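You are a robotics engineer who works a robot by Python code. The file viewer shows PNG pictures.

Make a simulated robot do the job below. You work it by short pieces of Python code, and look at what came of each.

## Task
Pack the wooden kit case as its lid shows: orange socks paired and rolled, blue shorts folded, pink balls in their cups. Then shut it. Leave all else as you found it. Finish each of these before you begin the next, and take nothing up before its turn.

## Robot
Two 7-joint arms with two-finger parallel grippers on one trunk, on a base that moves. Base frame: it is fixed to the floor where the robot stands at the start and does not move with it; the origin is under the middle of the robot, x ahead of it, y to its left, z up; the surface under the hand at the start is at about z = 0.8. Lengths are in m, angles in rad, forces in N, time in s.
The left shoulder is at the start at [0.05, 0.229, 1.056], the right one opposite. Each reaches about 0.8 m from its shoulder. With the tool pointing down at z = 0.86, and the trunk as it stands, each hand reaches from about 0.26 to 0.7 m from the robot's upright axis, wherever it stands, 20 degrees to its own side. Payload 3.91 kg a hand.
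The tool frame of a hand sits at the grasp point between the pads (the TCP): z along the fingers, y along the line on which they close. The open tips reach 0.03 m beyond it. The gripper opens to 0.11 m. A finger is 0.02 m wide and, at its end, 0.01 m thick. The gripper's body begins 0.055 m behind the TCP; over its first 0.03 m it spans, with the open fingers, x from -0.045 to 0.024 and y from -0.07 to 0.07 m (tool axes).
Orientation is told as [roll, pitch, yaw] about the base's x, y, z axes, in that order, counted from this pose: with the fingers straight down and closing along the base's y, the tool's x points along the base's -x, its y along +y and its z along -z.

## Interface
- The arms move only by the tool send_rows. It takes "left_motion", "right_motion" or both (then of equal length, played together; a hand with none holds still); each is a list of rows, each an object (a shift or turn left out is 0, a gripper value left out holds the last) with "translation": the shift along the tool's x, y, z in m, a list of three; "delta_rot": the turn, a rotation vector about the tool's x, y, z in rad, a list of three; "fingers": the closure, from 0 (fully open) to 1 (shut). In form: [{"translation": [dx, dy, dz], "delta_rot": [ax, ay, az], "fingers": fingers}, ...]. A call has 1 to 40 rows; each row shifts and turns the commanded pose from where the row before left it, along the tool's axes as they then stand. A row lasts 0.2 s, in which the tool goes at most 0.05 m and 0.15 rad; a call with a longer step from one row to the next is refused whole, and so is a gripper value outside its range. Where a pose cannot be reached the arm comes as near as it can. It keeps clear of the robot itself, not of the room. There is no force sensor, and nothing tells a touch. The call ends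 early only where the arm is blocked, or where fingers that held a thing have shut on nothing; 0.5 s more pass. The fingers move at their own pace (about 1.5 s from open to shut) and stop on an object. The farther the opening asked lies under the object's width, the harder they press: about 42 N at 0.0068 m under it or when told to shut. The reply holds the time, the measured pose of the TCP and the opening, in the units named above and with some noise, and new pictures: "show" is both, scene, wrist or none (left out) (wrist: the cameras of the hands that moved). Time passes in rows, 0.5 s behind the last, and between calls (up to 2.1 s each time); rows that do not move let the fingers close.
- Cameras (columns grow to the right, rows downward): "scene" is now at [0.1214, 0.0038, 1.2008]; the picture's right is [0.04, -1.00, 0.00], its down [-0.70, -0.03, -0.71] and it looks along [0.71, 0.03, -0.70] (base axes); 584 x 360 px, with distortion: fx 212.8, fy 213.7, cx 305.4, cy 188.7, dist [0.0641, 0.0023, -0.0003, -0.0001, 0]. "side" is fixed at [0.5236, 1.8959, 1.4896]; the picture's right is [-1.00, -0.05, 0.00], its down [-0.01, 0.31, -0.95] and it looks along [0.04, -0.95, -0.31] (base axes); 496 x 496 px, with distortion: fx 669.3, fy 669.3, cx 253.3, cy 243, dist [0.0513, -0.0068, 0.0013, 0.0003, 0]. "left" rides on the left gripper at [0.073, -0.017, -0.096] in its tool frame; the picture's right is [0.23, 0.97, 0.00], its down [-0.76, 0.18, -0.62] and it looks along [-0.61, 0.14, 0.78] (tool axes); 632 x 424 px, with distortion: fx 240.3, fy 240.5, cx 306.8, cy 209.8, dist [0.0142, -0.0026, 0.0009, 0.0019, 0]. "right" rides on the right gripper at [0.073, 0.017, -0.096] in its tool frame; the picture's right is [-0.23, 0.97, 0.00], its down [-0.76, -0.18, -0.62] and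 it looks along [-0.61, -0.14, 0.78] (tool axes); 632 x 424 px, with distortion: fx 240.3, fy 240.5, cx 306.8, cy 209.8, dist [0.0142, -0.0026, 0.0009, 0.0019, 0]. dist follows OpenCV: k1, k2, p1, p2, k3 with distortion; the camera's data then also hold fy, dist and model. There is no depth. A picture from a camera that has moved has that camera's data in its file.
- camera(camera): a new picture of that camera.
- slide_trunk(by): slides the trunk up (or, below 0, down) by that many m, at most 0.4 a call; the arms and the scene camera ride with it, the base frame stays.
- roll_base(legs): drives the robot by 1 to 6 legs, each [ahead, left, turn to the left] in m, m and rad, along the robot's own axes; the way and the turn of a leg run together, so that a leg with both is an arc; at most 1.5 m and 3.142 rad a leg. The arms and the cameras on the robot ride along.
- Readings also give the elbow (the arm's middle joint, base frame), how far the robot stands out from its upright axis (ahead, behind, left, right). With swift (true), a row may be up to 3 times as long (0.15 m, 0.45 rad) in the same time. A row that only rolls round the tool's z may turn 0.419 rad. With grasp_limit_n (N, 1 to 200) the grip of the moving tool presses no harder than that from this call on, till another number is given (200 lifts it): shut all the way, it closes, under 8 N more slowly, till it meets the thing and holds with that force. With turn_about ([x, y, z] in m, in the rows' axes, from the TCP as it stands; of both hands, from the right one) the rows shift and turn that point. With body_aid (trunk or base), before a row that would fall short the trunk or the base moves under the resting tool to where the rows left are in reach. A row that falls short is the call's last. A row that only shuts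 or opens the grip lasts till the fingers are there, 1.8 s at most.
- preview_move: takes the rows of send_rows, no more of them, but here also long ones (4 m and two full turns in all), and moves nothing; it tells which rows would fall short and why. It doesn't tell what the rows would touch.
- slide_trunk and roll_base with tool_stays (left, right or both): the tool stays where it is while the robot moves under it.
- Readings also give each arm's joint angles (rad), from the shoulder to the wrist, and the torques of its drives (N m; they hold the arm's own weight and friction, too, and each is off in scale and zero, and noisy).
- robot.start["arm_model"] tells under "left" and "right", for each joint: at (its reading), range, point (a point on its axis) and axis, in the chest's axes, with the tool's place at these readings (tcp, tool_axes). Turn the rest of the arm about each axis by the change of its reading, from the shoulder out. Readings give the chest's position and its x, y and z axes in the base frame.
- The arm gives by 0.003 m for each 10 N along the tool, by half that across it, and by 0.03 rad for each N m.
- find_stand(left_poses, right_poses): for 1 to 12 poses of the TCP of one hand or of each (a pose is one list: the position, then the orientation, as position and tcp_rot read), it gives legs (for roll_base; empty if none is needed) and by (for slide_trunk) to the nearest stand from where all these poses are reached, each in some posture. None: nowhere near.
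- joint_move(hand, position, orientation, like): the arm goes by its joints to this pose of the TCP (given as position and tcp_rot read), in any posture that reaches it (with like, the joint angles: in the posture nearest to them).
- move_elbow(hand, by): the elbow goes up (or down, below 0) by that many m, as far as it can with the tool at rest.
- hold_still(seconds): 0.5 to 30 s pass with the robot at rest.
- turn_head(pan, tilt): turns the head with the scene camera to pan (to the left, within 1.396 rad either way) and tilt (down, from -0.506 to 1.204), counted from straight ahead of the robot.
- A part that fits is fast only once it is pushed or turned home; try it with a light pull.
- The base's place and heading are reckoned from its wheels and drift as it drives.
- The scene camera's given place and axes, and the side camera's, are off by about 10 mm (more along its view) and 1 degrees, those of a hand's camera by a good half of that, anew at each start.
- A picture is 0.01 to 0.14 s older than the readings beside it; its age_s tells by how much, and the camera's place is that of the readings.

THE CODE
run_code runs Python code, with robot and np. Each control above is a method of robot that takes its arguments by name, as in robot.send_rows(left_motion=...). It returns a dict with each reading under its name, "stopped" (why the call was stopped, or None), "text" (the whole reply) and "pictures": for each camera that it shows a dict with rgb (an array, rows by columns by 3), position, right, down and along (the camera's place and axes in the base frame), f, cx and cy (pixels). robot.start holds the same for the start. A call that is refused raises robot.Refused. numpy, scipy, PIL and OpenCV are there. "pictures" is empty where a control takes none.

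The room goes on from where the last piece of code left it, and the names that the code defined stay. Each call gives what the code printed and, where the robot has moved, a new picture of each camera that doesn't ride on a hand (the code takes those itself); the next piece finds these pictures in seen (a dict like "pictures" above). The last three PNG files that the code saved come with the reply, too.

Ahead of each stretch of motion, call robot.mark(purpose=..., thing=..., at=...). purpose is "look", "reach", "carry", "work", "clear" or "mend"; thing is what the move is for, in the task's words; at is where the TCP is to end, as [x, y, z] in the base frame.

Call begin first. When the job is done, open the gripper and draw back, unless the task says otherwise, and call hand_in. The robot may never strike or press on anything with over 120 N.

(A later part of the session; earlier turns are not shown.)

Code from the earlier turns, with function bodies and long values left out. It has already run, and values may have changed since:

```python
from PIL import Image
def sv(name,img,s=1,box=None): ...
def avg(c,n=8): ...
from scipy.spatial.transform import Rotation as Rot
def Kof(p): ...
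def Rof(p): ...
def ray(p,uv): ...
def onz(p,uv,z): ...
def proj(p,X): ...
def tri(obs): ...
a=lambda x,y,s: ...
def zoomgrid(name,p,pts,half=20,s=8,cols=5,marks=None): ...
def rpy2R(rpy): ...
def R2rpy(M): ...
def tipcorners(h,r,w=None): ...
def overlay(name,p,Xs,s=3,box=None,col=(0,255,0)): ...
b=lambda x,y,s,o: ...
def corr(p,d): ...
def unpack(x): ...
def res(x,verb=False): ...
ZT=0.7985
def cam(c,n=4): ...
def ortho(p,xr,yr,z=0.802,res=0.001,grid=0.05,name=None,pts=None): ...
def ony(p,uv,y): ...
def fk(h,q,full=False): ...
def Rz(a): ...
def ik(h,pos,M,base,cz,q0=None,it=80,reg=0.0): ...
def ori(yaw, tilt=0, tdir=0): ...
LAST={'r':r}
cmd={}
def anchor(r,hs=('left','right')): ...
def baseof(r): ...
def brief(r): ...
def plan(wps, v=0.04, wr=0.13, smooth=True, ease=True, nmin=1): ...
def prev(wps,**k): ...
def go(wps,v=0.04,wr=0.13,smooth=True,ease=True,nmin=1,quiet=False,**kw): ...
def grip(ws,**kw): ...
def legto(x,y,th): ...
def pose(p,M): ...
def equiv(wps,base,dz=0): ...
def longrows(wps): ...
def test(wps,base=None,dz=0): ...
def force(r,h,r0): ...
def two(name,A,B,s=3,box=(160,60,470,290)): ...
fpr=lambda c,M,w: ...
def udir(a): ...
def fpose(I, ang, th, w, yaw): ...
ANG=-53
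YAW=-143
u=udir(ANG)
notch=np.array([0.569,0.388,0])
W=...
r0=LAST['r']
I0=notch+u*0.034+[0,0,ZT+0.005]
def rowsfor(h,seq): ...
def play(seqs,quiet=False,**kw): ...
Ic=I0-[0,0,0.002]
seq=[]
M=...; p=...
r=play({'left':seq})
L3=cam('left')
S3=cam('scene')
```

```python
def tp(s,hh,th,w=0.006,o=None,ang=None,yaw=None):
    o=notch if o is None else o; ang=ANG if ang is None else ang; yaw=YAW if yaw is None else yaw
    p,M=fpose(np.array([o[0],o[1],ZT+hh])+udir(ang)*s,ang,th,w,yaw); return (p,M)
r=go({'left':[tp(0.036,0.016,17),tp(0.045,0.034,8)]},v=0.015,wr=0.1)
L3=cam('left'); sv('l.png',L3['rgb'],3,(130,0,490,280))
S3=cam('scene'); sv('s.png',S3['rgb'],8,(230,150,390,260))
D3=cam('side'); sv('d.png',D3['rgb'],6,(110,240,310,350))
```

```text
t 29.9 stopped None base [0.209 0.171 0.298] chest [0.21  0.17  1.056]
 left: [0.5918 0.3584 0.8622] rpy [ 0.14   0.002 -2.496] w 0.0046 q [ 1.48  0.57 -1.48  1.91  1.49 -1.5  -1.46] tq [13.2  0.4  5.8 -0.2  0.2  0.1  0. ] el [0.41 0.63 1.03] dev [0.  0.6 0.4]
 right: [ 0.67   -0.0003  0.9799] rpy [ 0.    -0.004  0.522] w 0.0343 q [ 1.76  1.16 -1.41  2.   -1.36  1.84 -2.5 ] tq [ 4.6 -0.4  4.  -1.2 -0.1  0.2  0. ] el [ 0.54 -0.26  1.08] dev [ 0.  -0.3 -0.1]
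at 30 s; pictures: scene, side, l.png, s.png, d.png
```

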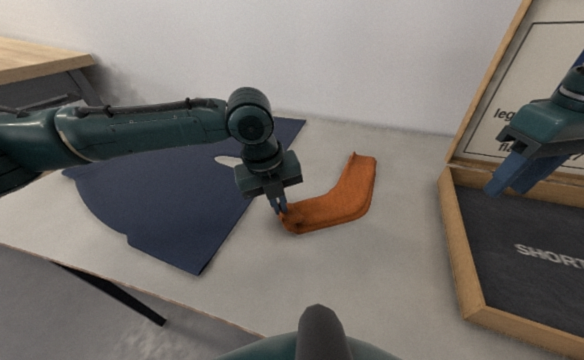

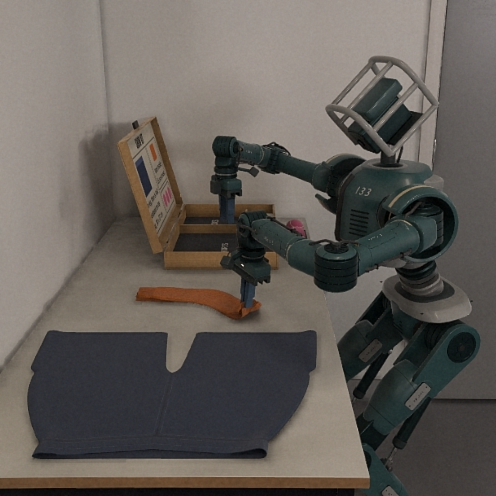

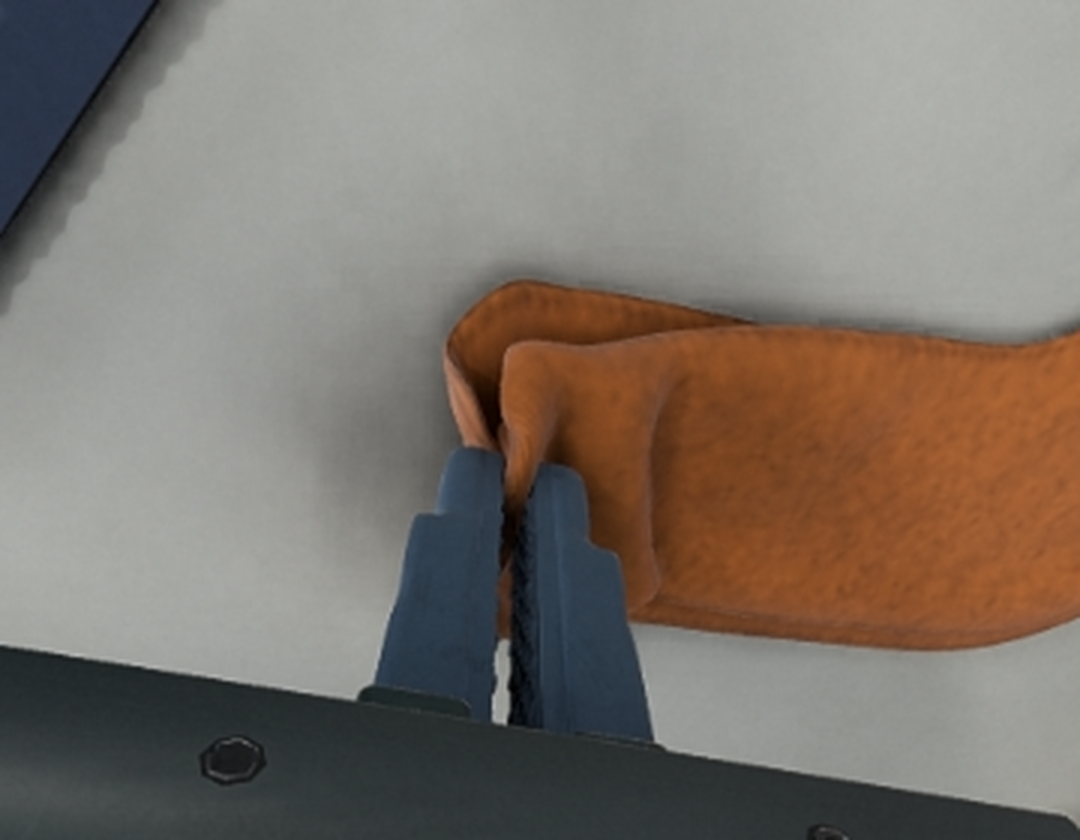

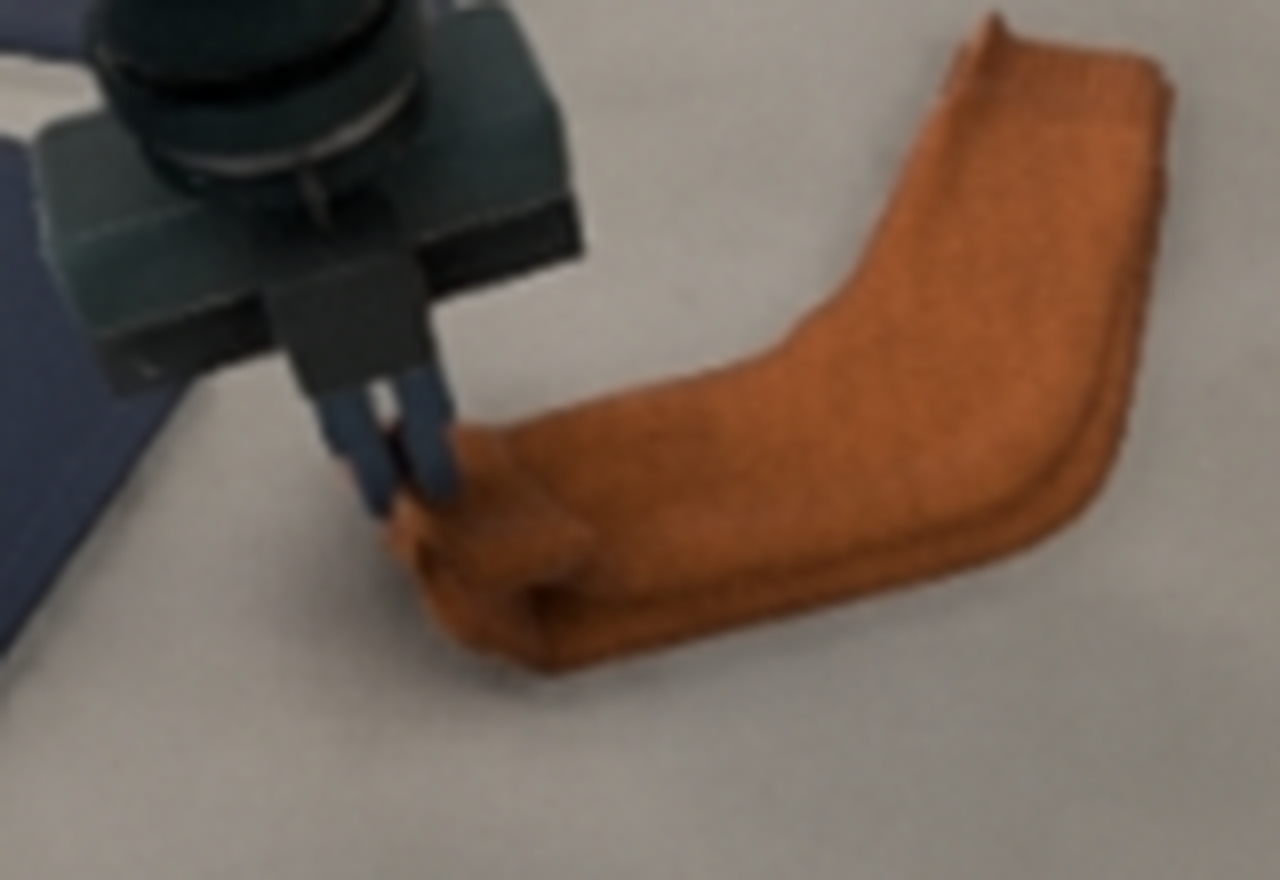

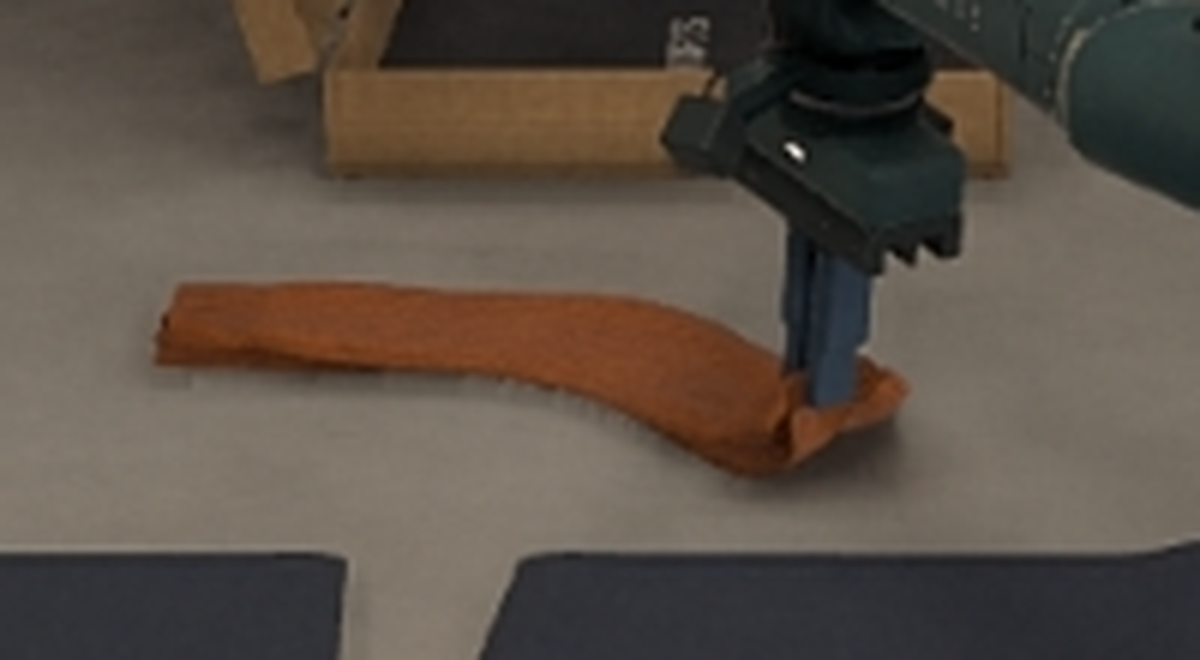

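```python
W={'left':[tp(0.062,0.046,-6),tp(0.088,0.041,-23),tp(0.108,0.021,-40)]}
test(W)
r=go(W,v=0.015,wr=0.11)
L3=cam('left'); sv('l.png',L3['rgb'],3,(130,0,490,280))
S3=cam('scene'); sv('s.png',S3['rgb'],8,(230,150,390,260))
D3=cam('side'); sv('d.png',D3['rgb'],6,(110,240,310,350))
```

```text
None 0 every row is in reach
t 32.3 stopped None base [0.209 0.171 0.298] chest [0.21  0.17  1.056]
 left: [0.644  0.2885 0.8451] rpy [-0.7    0.    -2.492] w 0.0043 q [ 1.65 -0.31 -2.01  0.84  1.85 -1.98 -1.71] tq [15.2  1.   3.9 -1.5 -0.  -0.5  0. ] el [0.5  0.38 1.07] dev [-0.2  0.3  0.7]
 right: [ 0.67   -0.0003  0.9799] rpy [ 0.    -0.004  0.522] w 0.0343 q [ 1.76  1.16 -1.41  2.   -1.36  1.84 -2.5 ] tq [ 4.2 -0.3  4.  -1.5 -0.1  0.2 -0. ] el [ 0.54 -0.26  1.08] dev [ 0.  -0.3 -0.1]
at 32 s; pictures: scene, side, l.png, s.png, d.png
```

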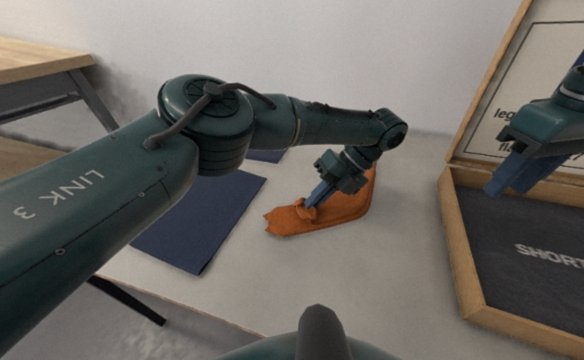

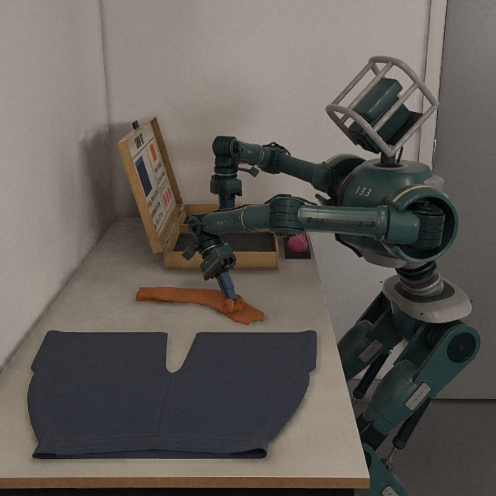

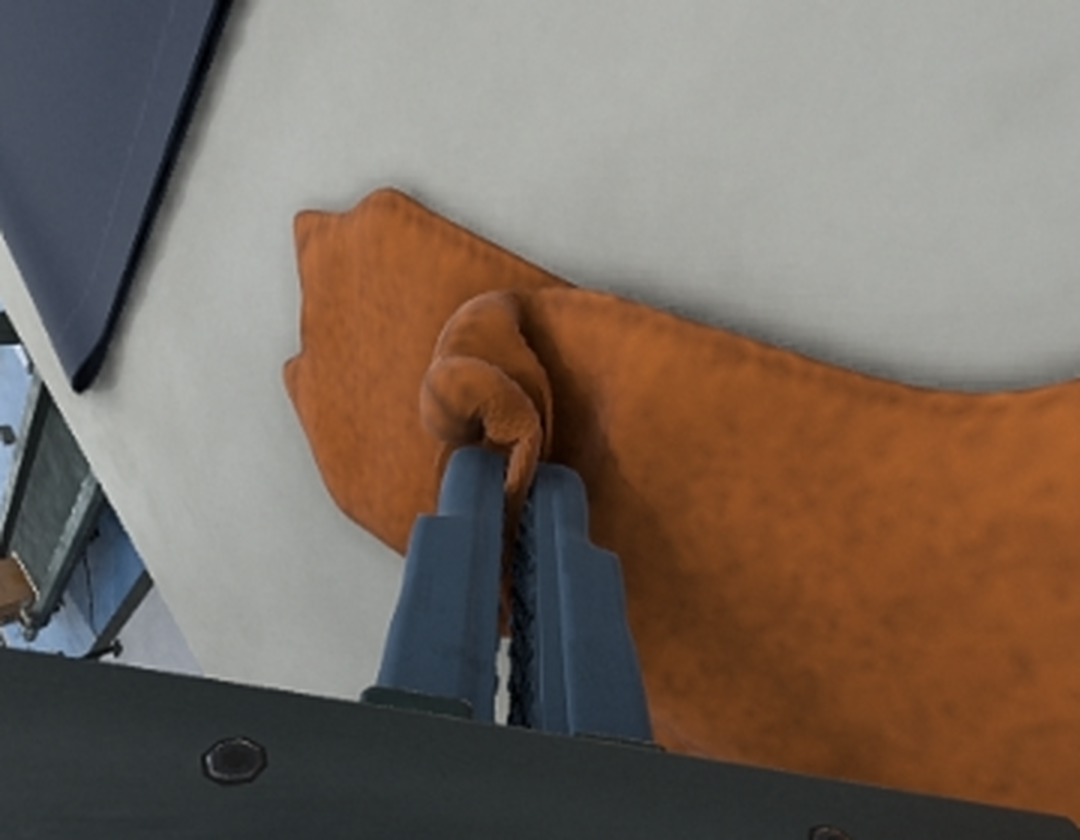

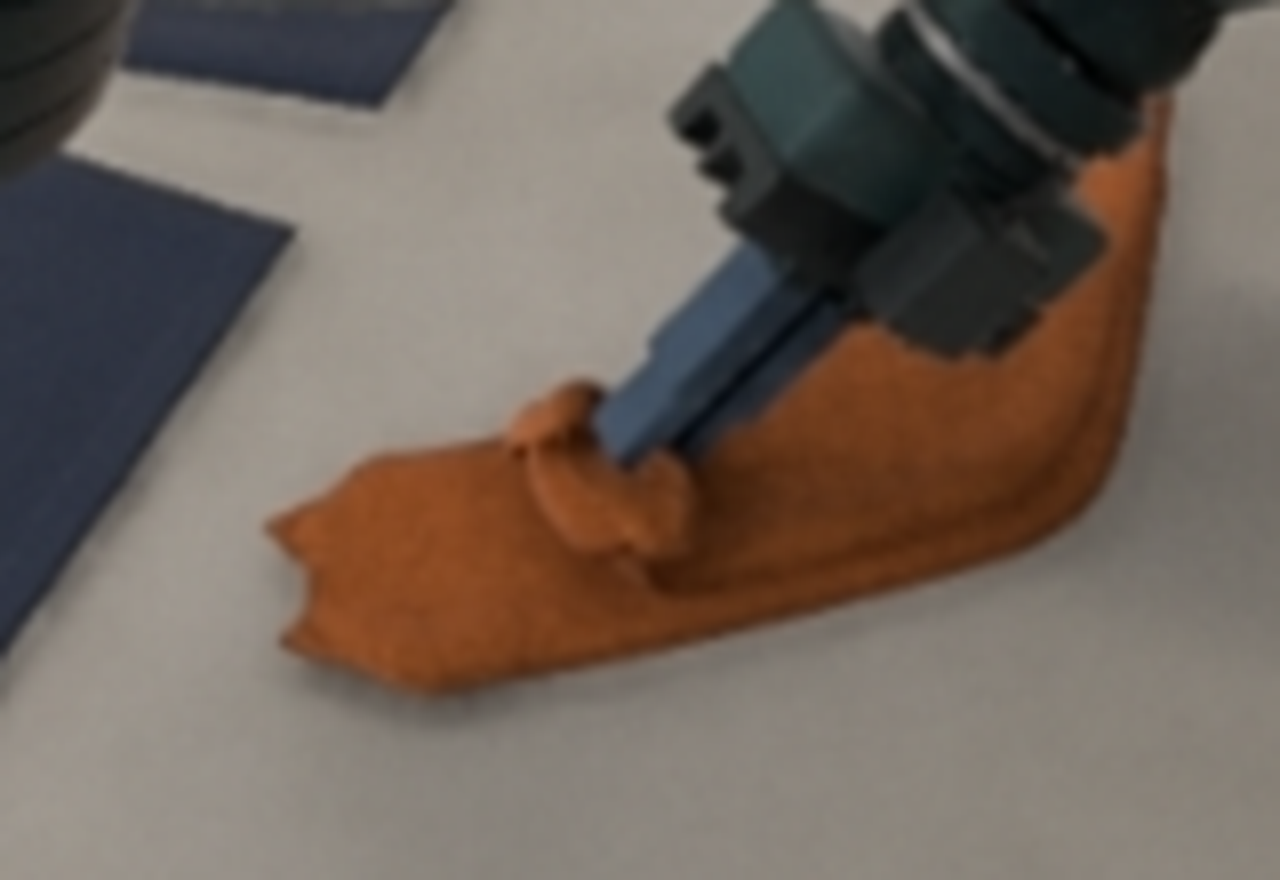

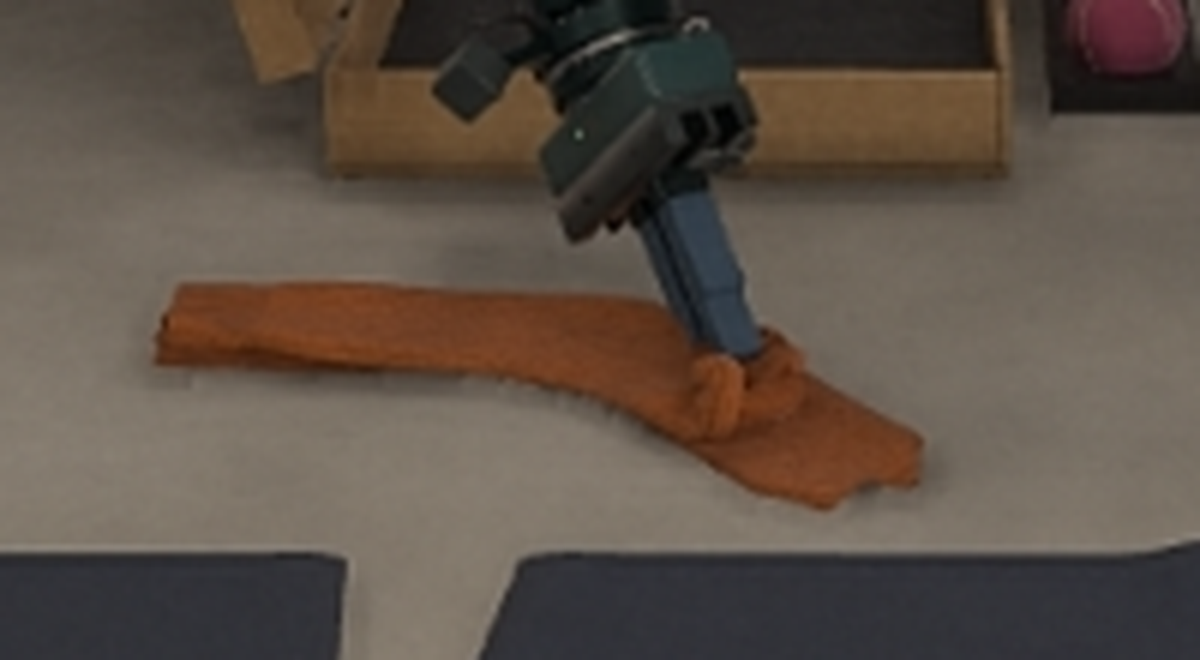

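```python
W={'left':[tp(0.122,0.026,-35),tp(0.132,0.018,-32)]}
test(W)
r=go(W,v=0.012,wr=0.11)
def look(h='left',sbox=(230,150,390,260),dbox=(110,240,310,350)):
    global L3,S3,D3
    L3=cam(h); sv('l.png',L3['rgb'],3,(110,0,510,290))
    S3=cam('scene'); D3=cam('side')
    A=Image.fromarray(S3['rgb']).crop(sbox); A=A.resize((A.width*6,A.height*6),Image.LANCZOS)
    B=Image.fromarray(D3['rgb']).crop(dbox); B=B.resize((B.width*5,B.height*5),Image.LANCZOS)
    C=Image.new('RGB',(A.width+B.width,max(A.height,B.height))); C.paste(A,(0,0)); C.paste(B,(A.width,0)); C.save('sd.png')
look()
```

```text
None 0 every row is in reach
t 34.0 stopped None base [0.209 0.171 0.298] chest [0.21  0.17  1.055]
 left: [0.6566 0.2723 0.8438] rpy [-0.564  0.004 -2.494] w 0.0043 q [ 1.66 -0.29 -1.96  0.86  1.83 -1.88 -1.7 ] tq [14.5  0.6  4.2 -2.1 -0.1 -0.4 -0. ] el [0.5  0.39 1.07] dev [0.1 0.4 0.3]
 right: [ 0.6699 -0.0002  0.9799] rpy [ 0.    -0.004  0.522] w 0.0343 q [ 1.76  1.16 -1.41  2.   -1.36  1.84 -2.5 ] tq [ 4.4 -1.2  4.2 -1.4 -0.1  0.2 -0. ] el [ 0.54 -0.26  1.08] dev [-0.1 -0.2 -0.1]
at 34 s; pictures: scene, side, l.png, sd.png
```

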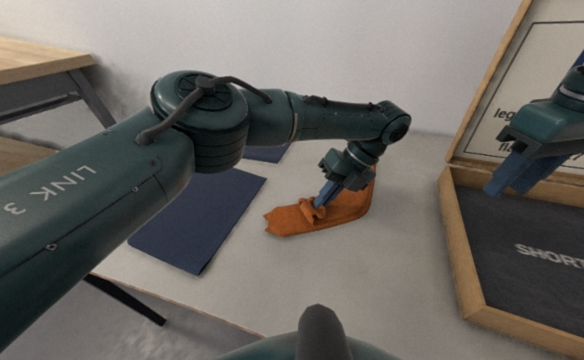

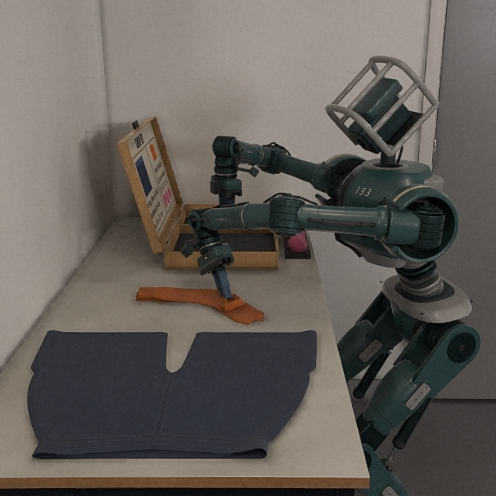

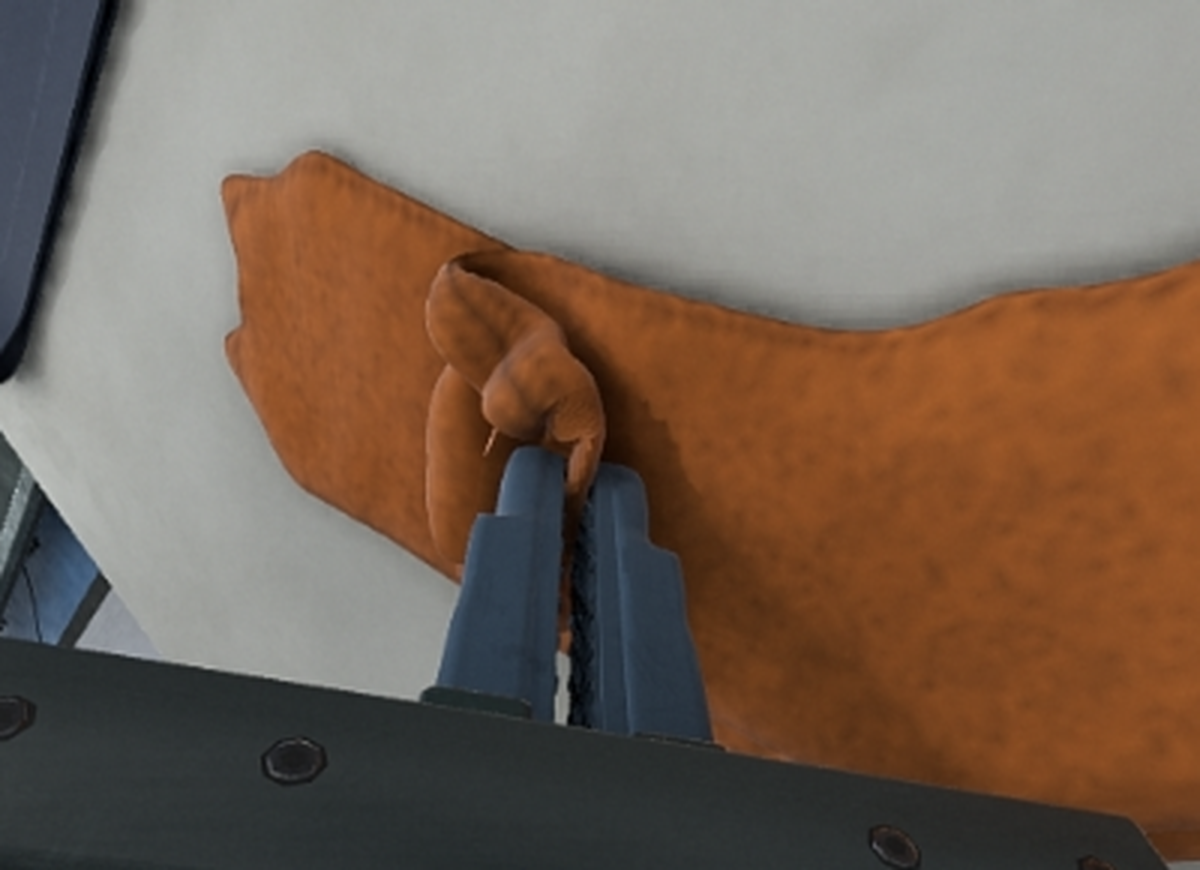

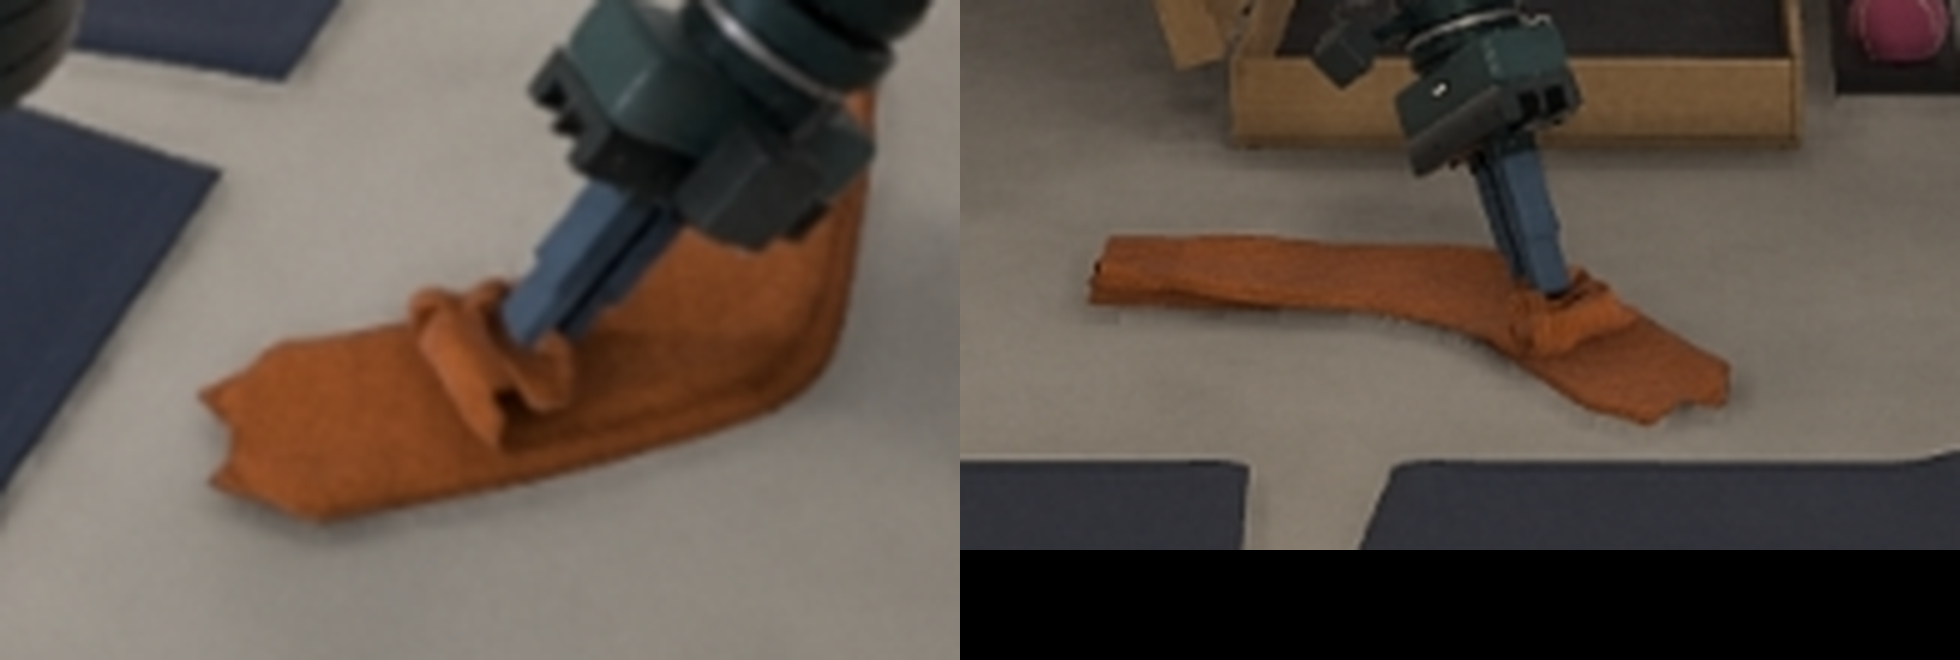

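```python
seq=[(*tp(0.132,0.018,-32,w),w) for w in (0.016,0.026,0.028)]
r=play({'left':seq},quiet=True)
robot.mark(purpose="mend",thing="orange socks: the lower toe",at=[0.59,0.36,0.83])
W={'left':[(*tp(0.148,0.045,-28,0.028),0.028),(*tp(0.12,0.075,-12,0.04),0.05),(*tp(0.075,0.045,0,0.05),0.05)]}
r=go(W,v=0.03)
look()
```

```text
t 36.9 stopped None base [0.209 0.171 0.298] chest [0.21  0.17  1.056]
 left: [0.5983 0.348  0.8736] rpy [ 0.002 -0.002 -2.492] w 0.0497 q [ 1.78  0.42 -1.8   1.79  1.73 -1.39 -1.46] tq [13.5 -0.3  5.8 -1.4  0.2 -0.   0. ] el [0.43 0.59 1.11] dev [-0.8 -0.1  0.1]
 right: [ 0.6701 -0.0005  0.9798] rpy [ 0.    -0.004  0.52 ] w 0.0343 q [ 1.76  1.16 -1.41  2.   -1.36  1.84 -2.5 ] tq [ 4.8 -1.3  3.9 -1.6 -0.1  0.3 -0. ] el [ 0.54 -0.26  1.09] dev [ 0.1 -0.5 -0.2]
at 37 s; pictures: scene, side, l.png, sd.png
```

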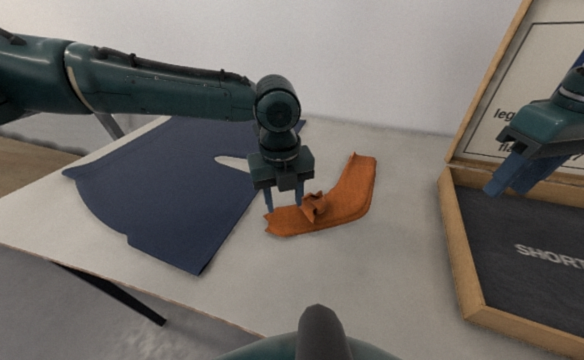

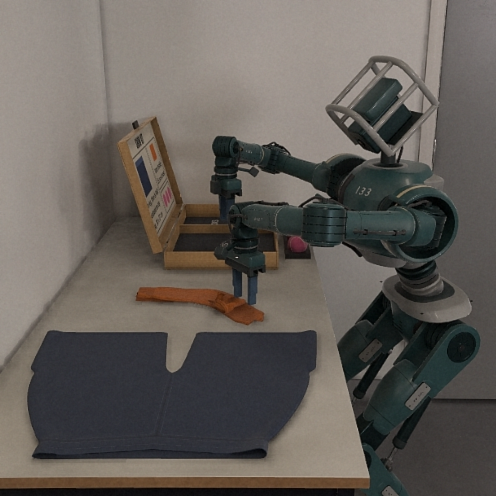

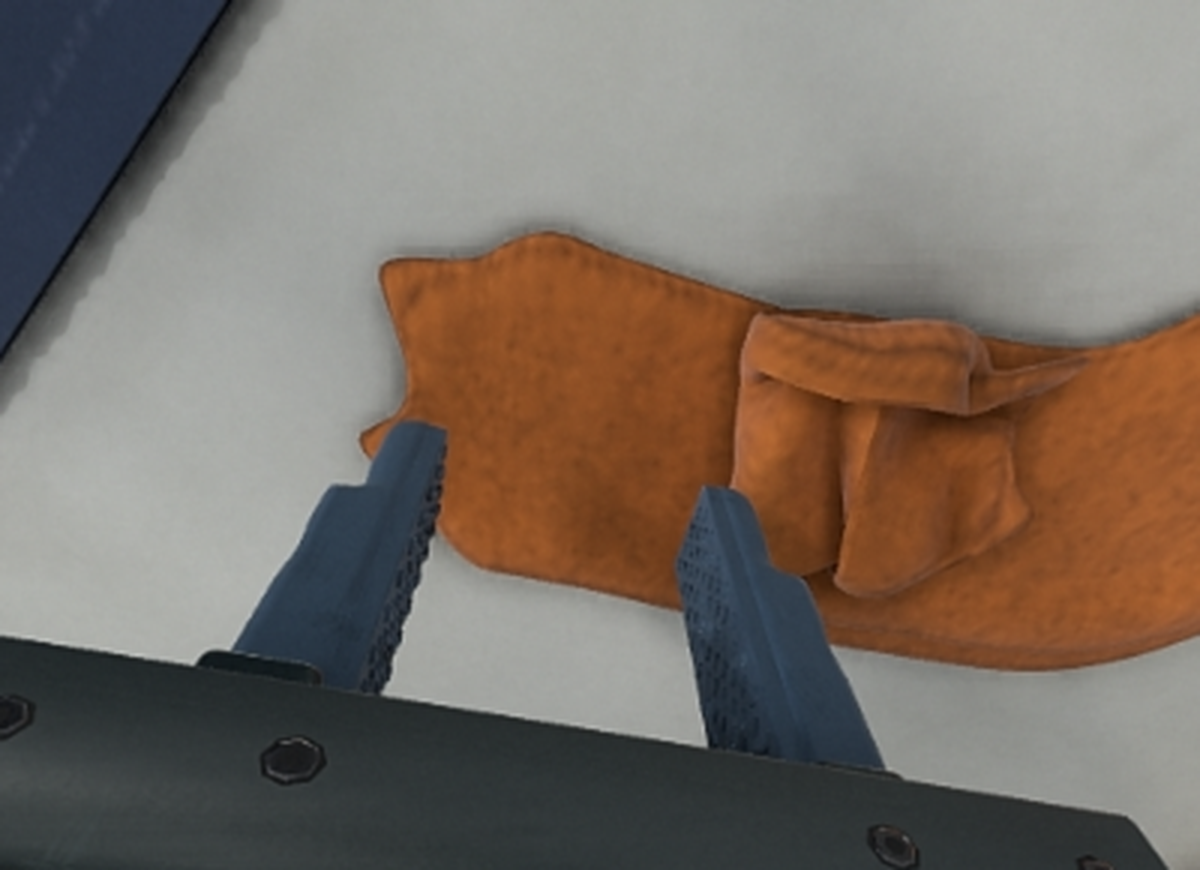

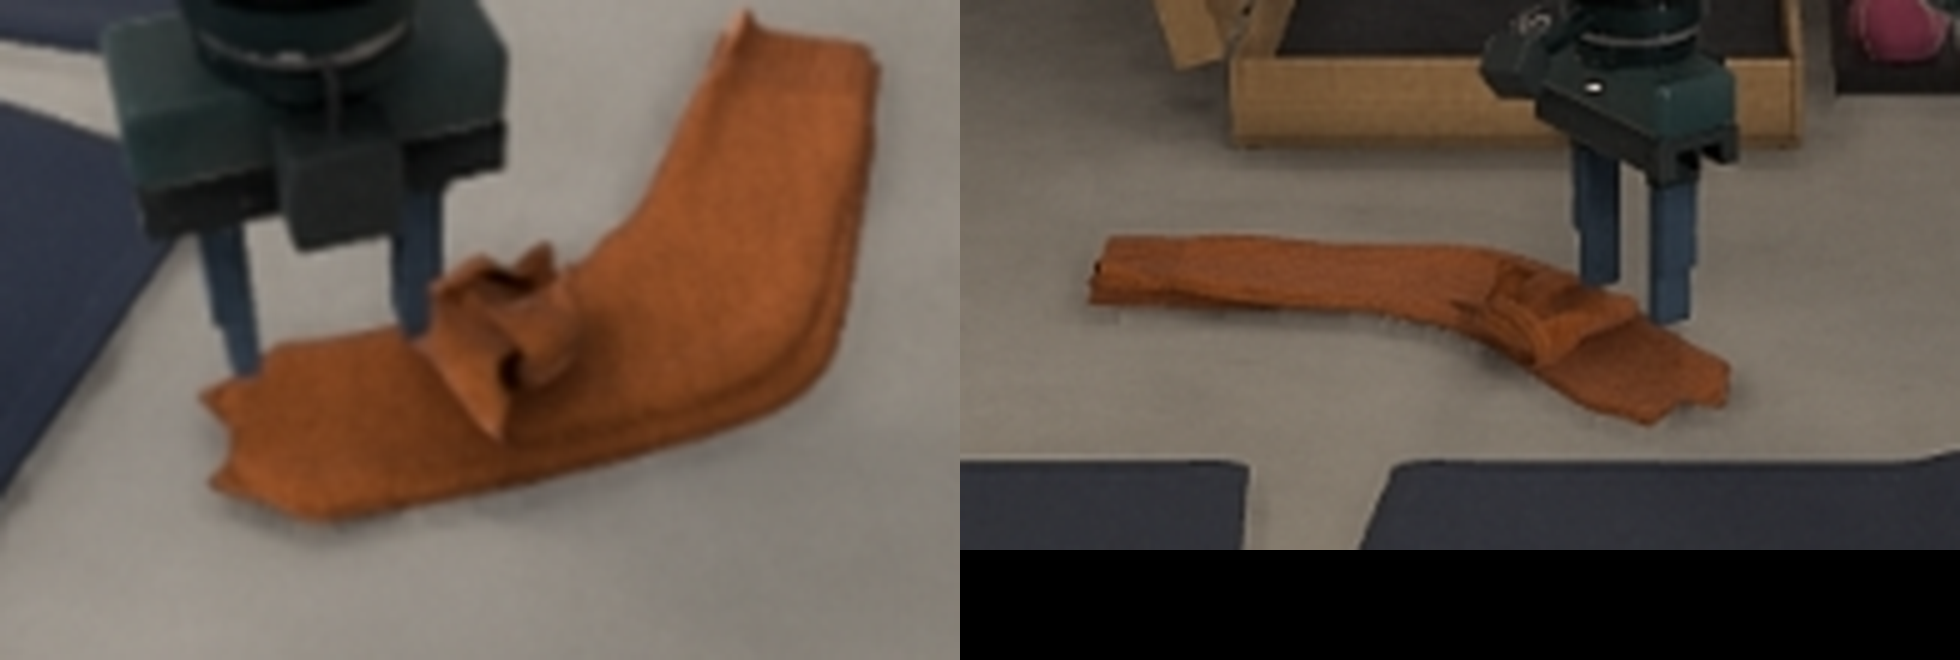

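```python
ims=[ortho(p,(0.53,0.78),(0.16,0.44),z=0.803,res=0.0003,grid=0.01) for p in (L3,S3)]
Image.fromarray(np.hstack(ims)).save('o.png')
```

```text
at 37 s; pictures: o.png
```

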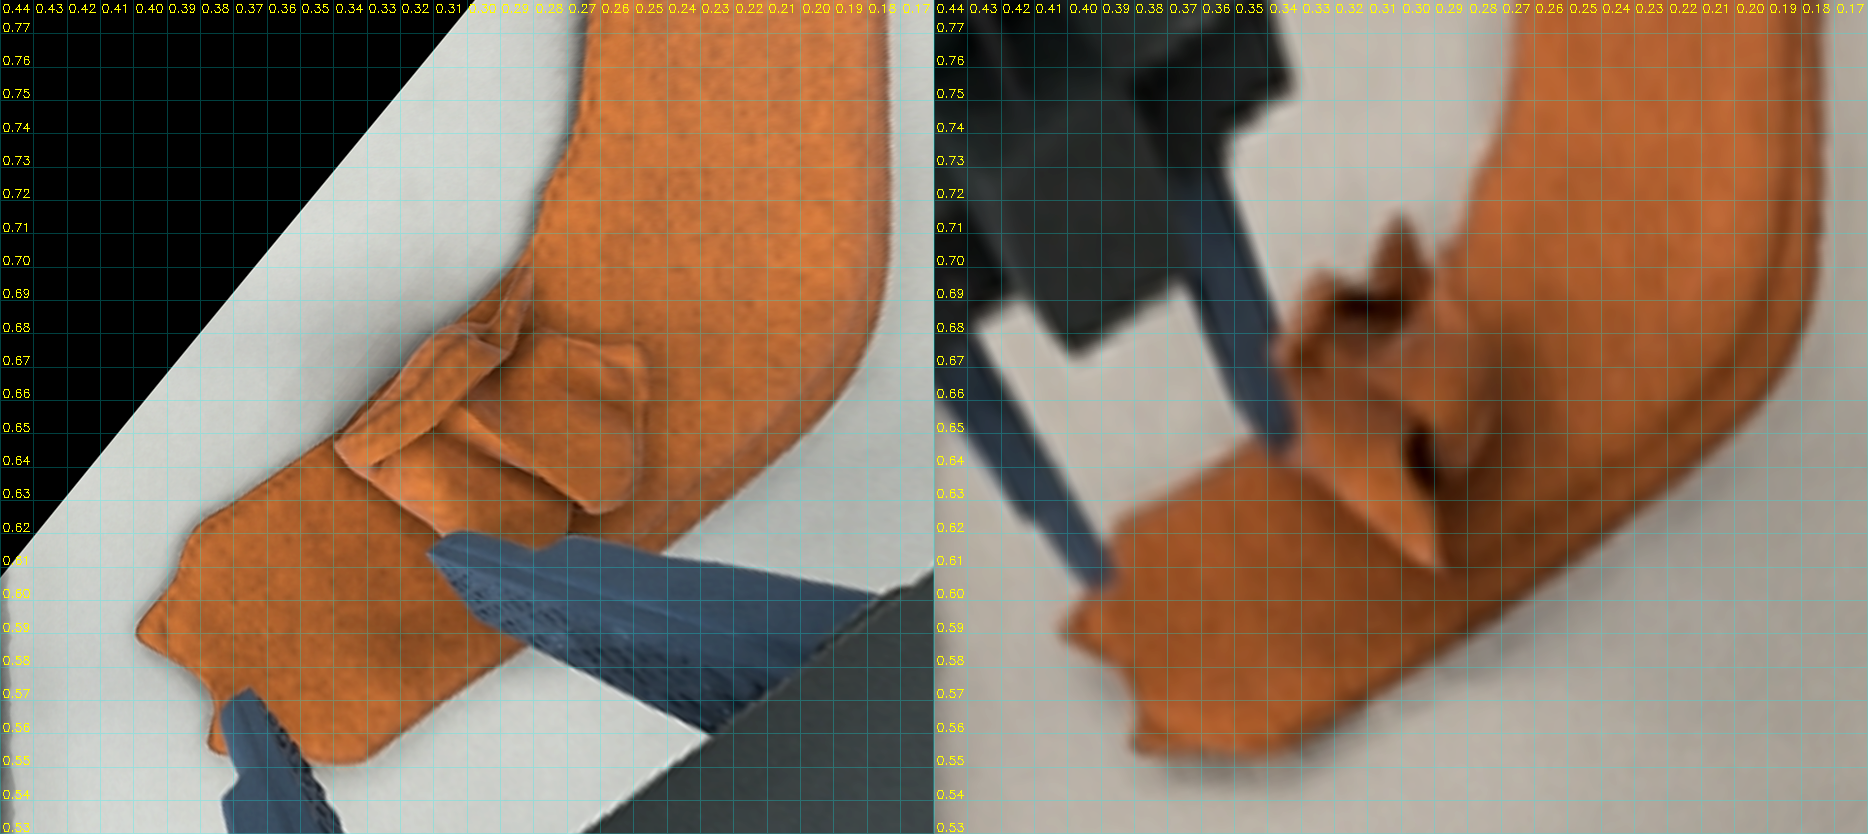

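```python
r0=LAST['r']
r=go({'left':[(*tp(0.053,0.02,3,0.05),0.05),(*tp(0.052,-0.001,3,0.05),0.05)]},v=0.012); print(force(r,'left',r0))
seq=[(*tp(0.052,-0.001,th,w),wc) for w,th,wc in [(0.043,3.5,0.043),(0.036,4,0.036),(0.029,5,0.029),(0.022,6,0.022),(0.015,7,0.015),(0.008,8,0.0),(0.006,8,0.0),(0.006,8,0.0)]]
r=play({'left':seq})
look()
```

```text
t 38.8 stopped None base [0.209 0.171 0.298] chest [0.21  0.17  1.056]
 left: [0.5842 0.3681 0.8304] rpy [ 0.049  0.003 -2.493] w 0.0499 q [ 1.72  0.52 -1.86  1.88  1.62 -1.28 -1.45] tq [10.7 -0.6  3.7 -1.5 -0.   0.3  0. ] el [0.41 0.62 1.09] dev [-0.1  0.4  4.2]
 right: [ 0.6697 -0.0007  0.9798] rpy [ 0.    -0.004  0.522] w 0.0343 q [ 1.76  1.16 -1.41  2.   -1.36  1.84 -2.5 ] tq [ 5.2 -1.3  4.  -1.7 -0.1  0.2 -0. ] el [ 0.54 -0.26  1.08] dev [-0.3 -0.7 -0.2]
[-1.6198  0.9319  8.3385]
t 40.5 stopped None base [0.209 0.171 0.298] chest [0.21  0.17  1.055]
 left: [0.596  0.3528 0.8305] rpy [ 0.138 -0.002 -2.496] w 0.0029 q [ 1.69  0.52 -1.83  1.87  1.6  -1.21 -1.45] tq [10.4  0.1  4.2 -0.6 -0.1  0.4  0. ] el [0.42 0.62 1.08] dev [0.  0.6 3.7]
 right: [ 0.6698 -0.0007  0.98  ] rpy [ 0.    -0.004  0.522] w 0.0343 q [ 1.76  1.16 -1.41  2.   -1.36  1.84 -2.5 ] tq [ 4.8 -0.8  3.9 -1.2 -0.1  0.2 -0. ] el [ 0.54 -0.26  1.08] dev [-0.2 -0.7  0. ]
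at 41 s; pictures: scene, side, l.png, sd.png
```

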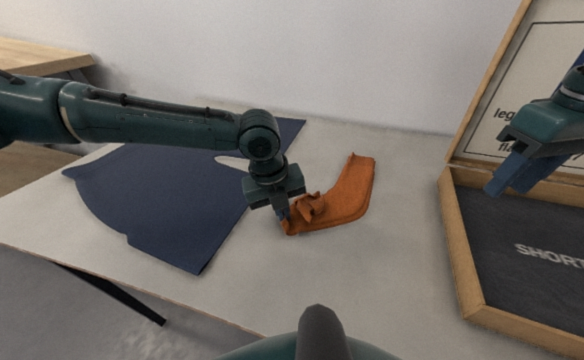

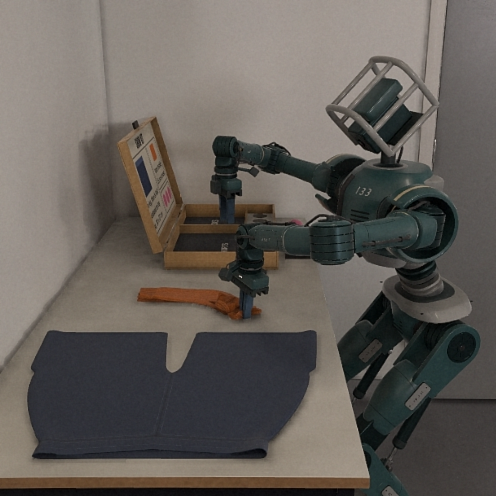

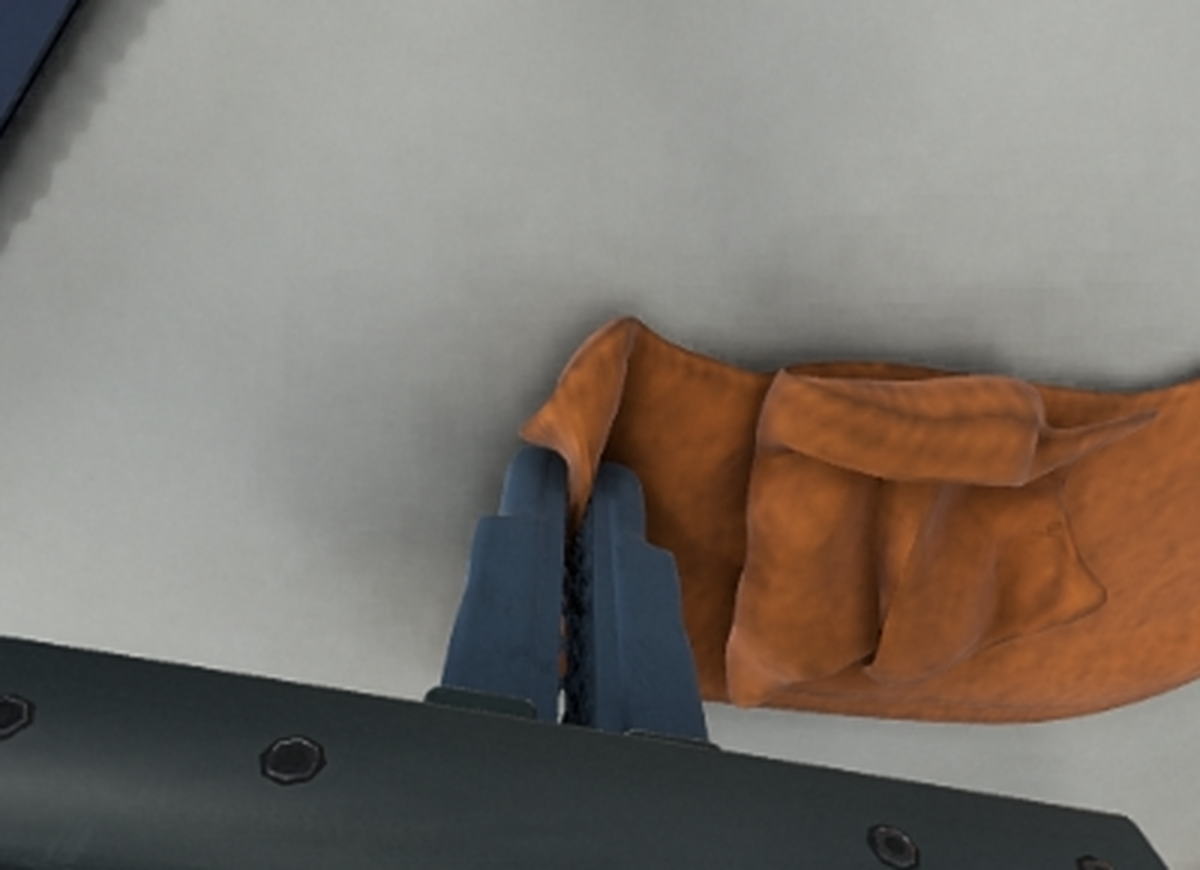

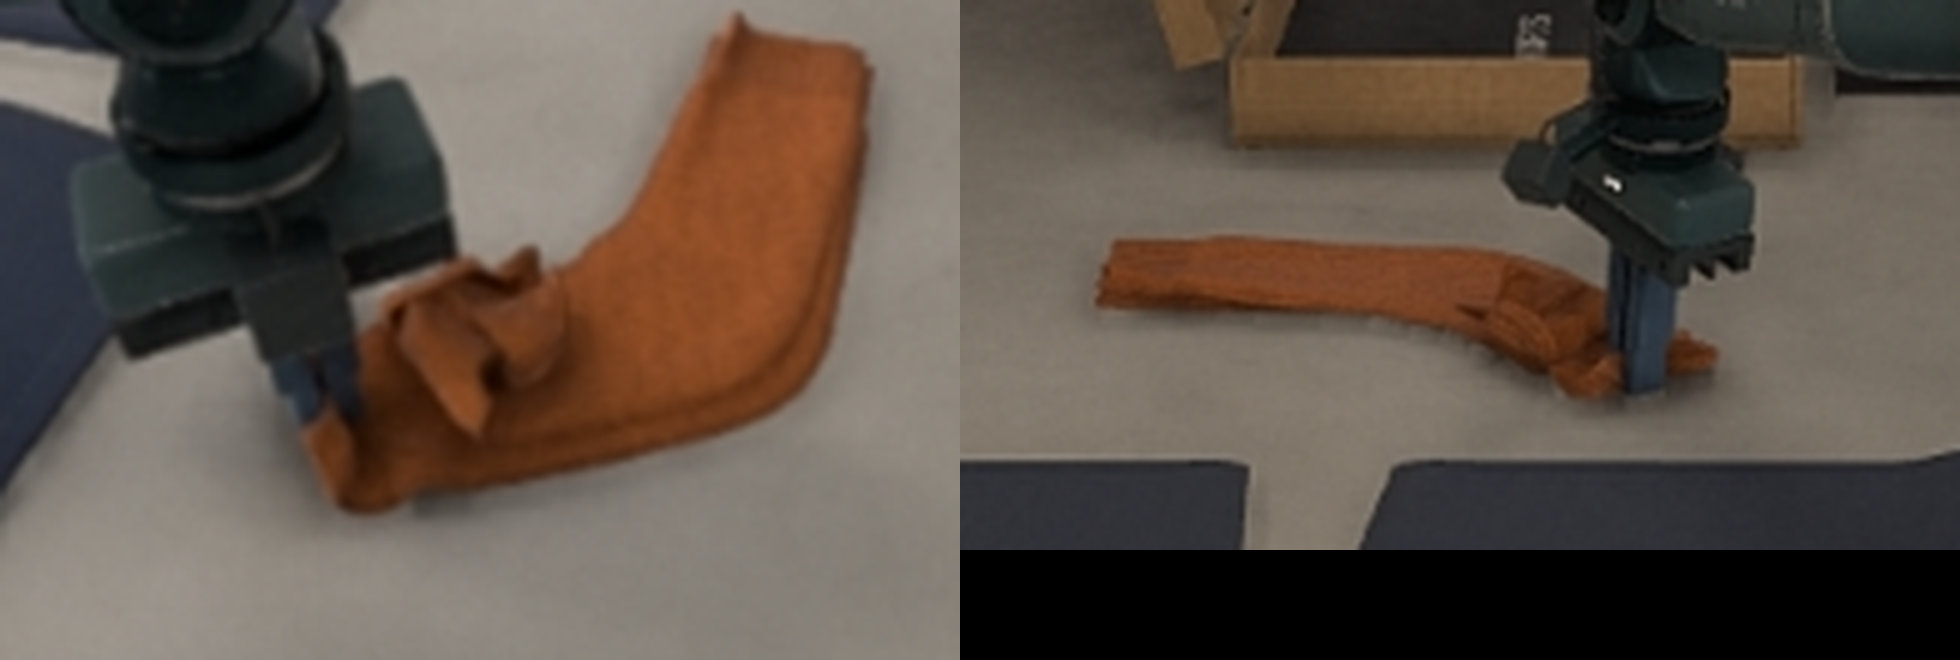

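```python
robot.mark(purpose="work",thing="orange socks: turn the toes in",at=[0.655,0.275,0.85])
W={'left':[tp(0.054,0.02,6),tp(0.07,0.044,-4),tp(0.10,0.053,-18),tp(0.125,0.04,-28),tp(0.133,0.026,-33)]}
test(W)
r=go(W,v=0.016,wr=0.11)
look()
```

```text
None 0 every row is in reach
t 43.3 stopped None base [0.209 0.171 0.298] chest [0.21  0.17  1.056]
 left: [0.6574 0.2713 0.8518] rpy [-0.576 -0.002 -2.494] w 0.0029 q [ 1.66 -0.3  -1.95  0.84  1.84 -1.91 -1.71] tq [14.6  0.5  4.1 -2.1 -0.2 -0.6 -0. ] el [0.5  0.38 1.07] dev [0.  0.6 0.5]
 right: [ 0.67   -0.0004  0.9799] rpy [ 0.    -0.004  0.522] w 0.0343 q [ 1.76  1.16 -1.41  2.   -1.36  1.84 -2.5 ] tq [ 4.5 -0.2  4.  -1.5 -0.1  0.2 -0. ] el [ 0.54 -0.26  1.08] dev [ 0.  -0.4 -0.1]
at 43 s; pictures: scene, side, l.png, sd.png
```

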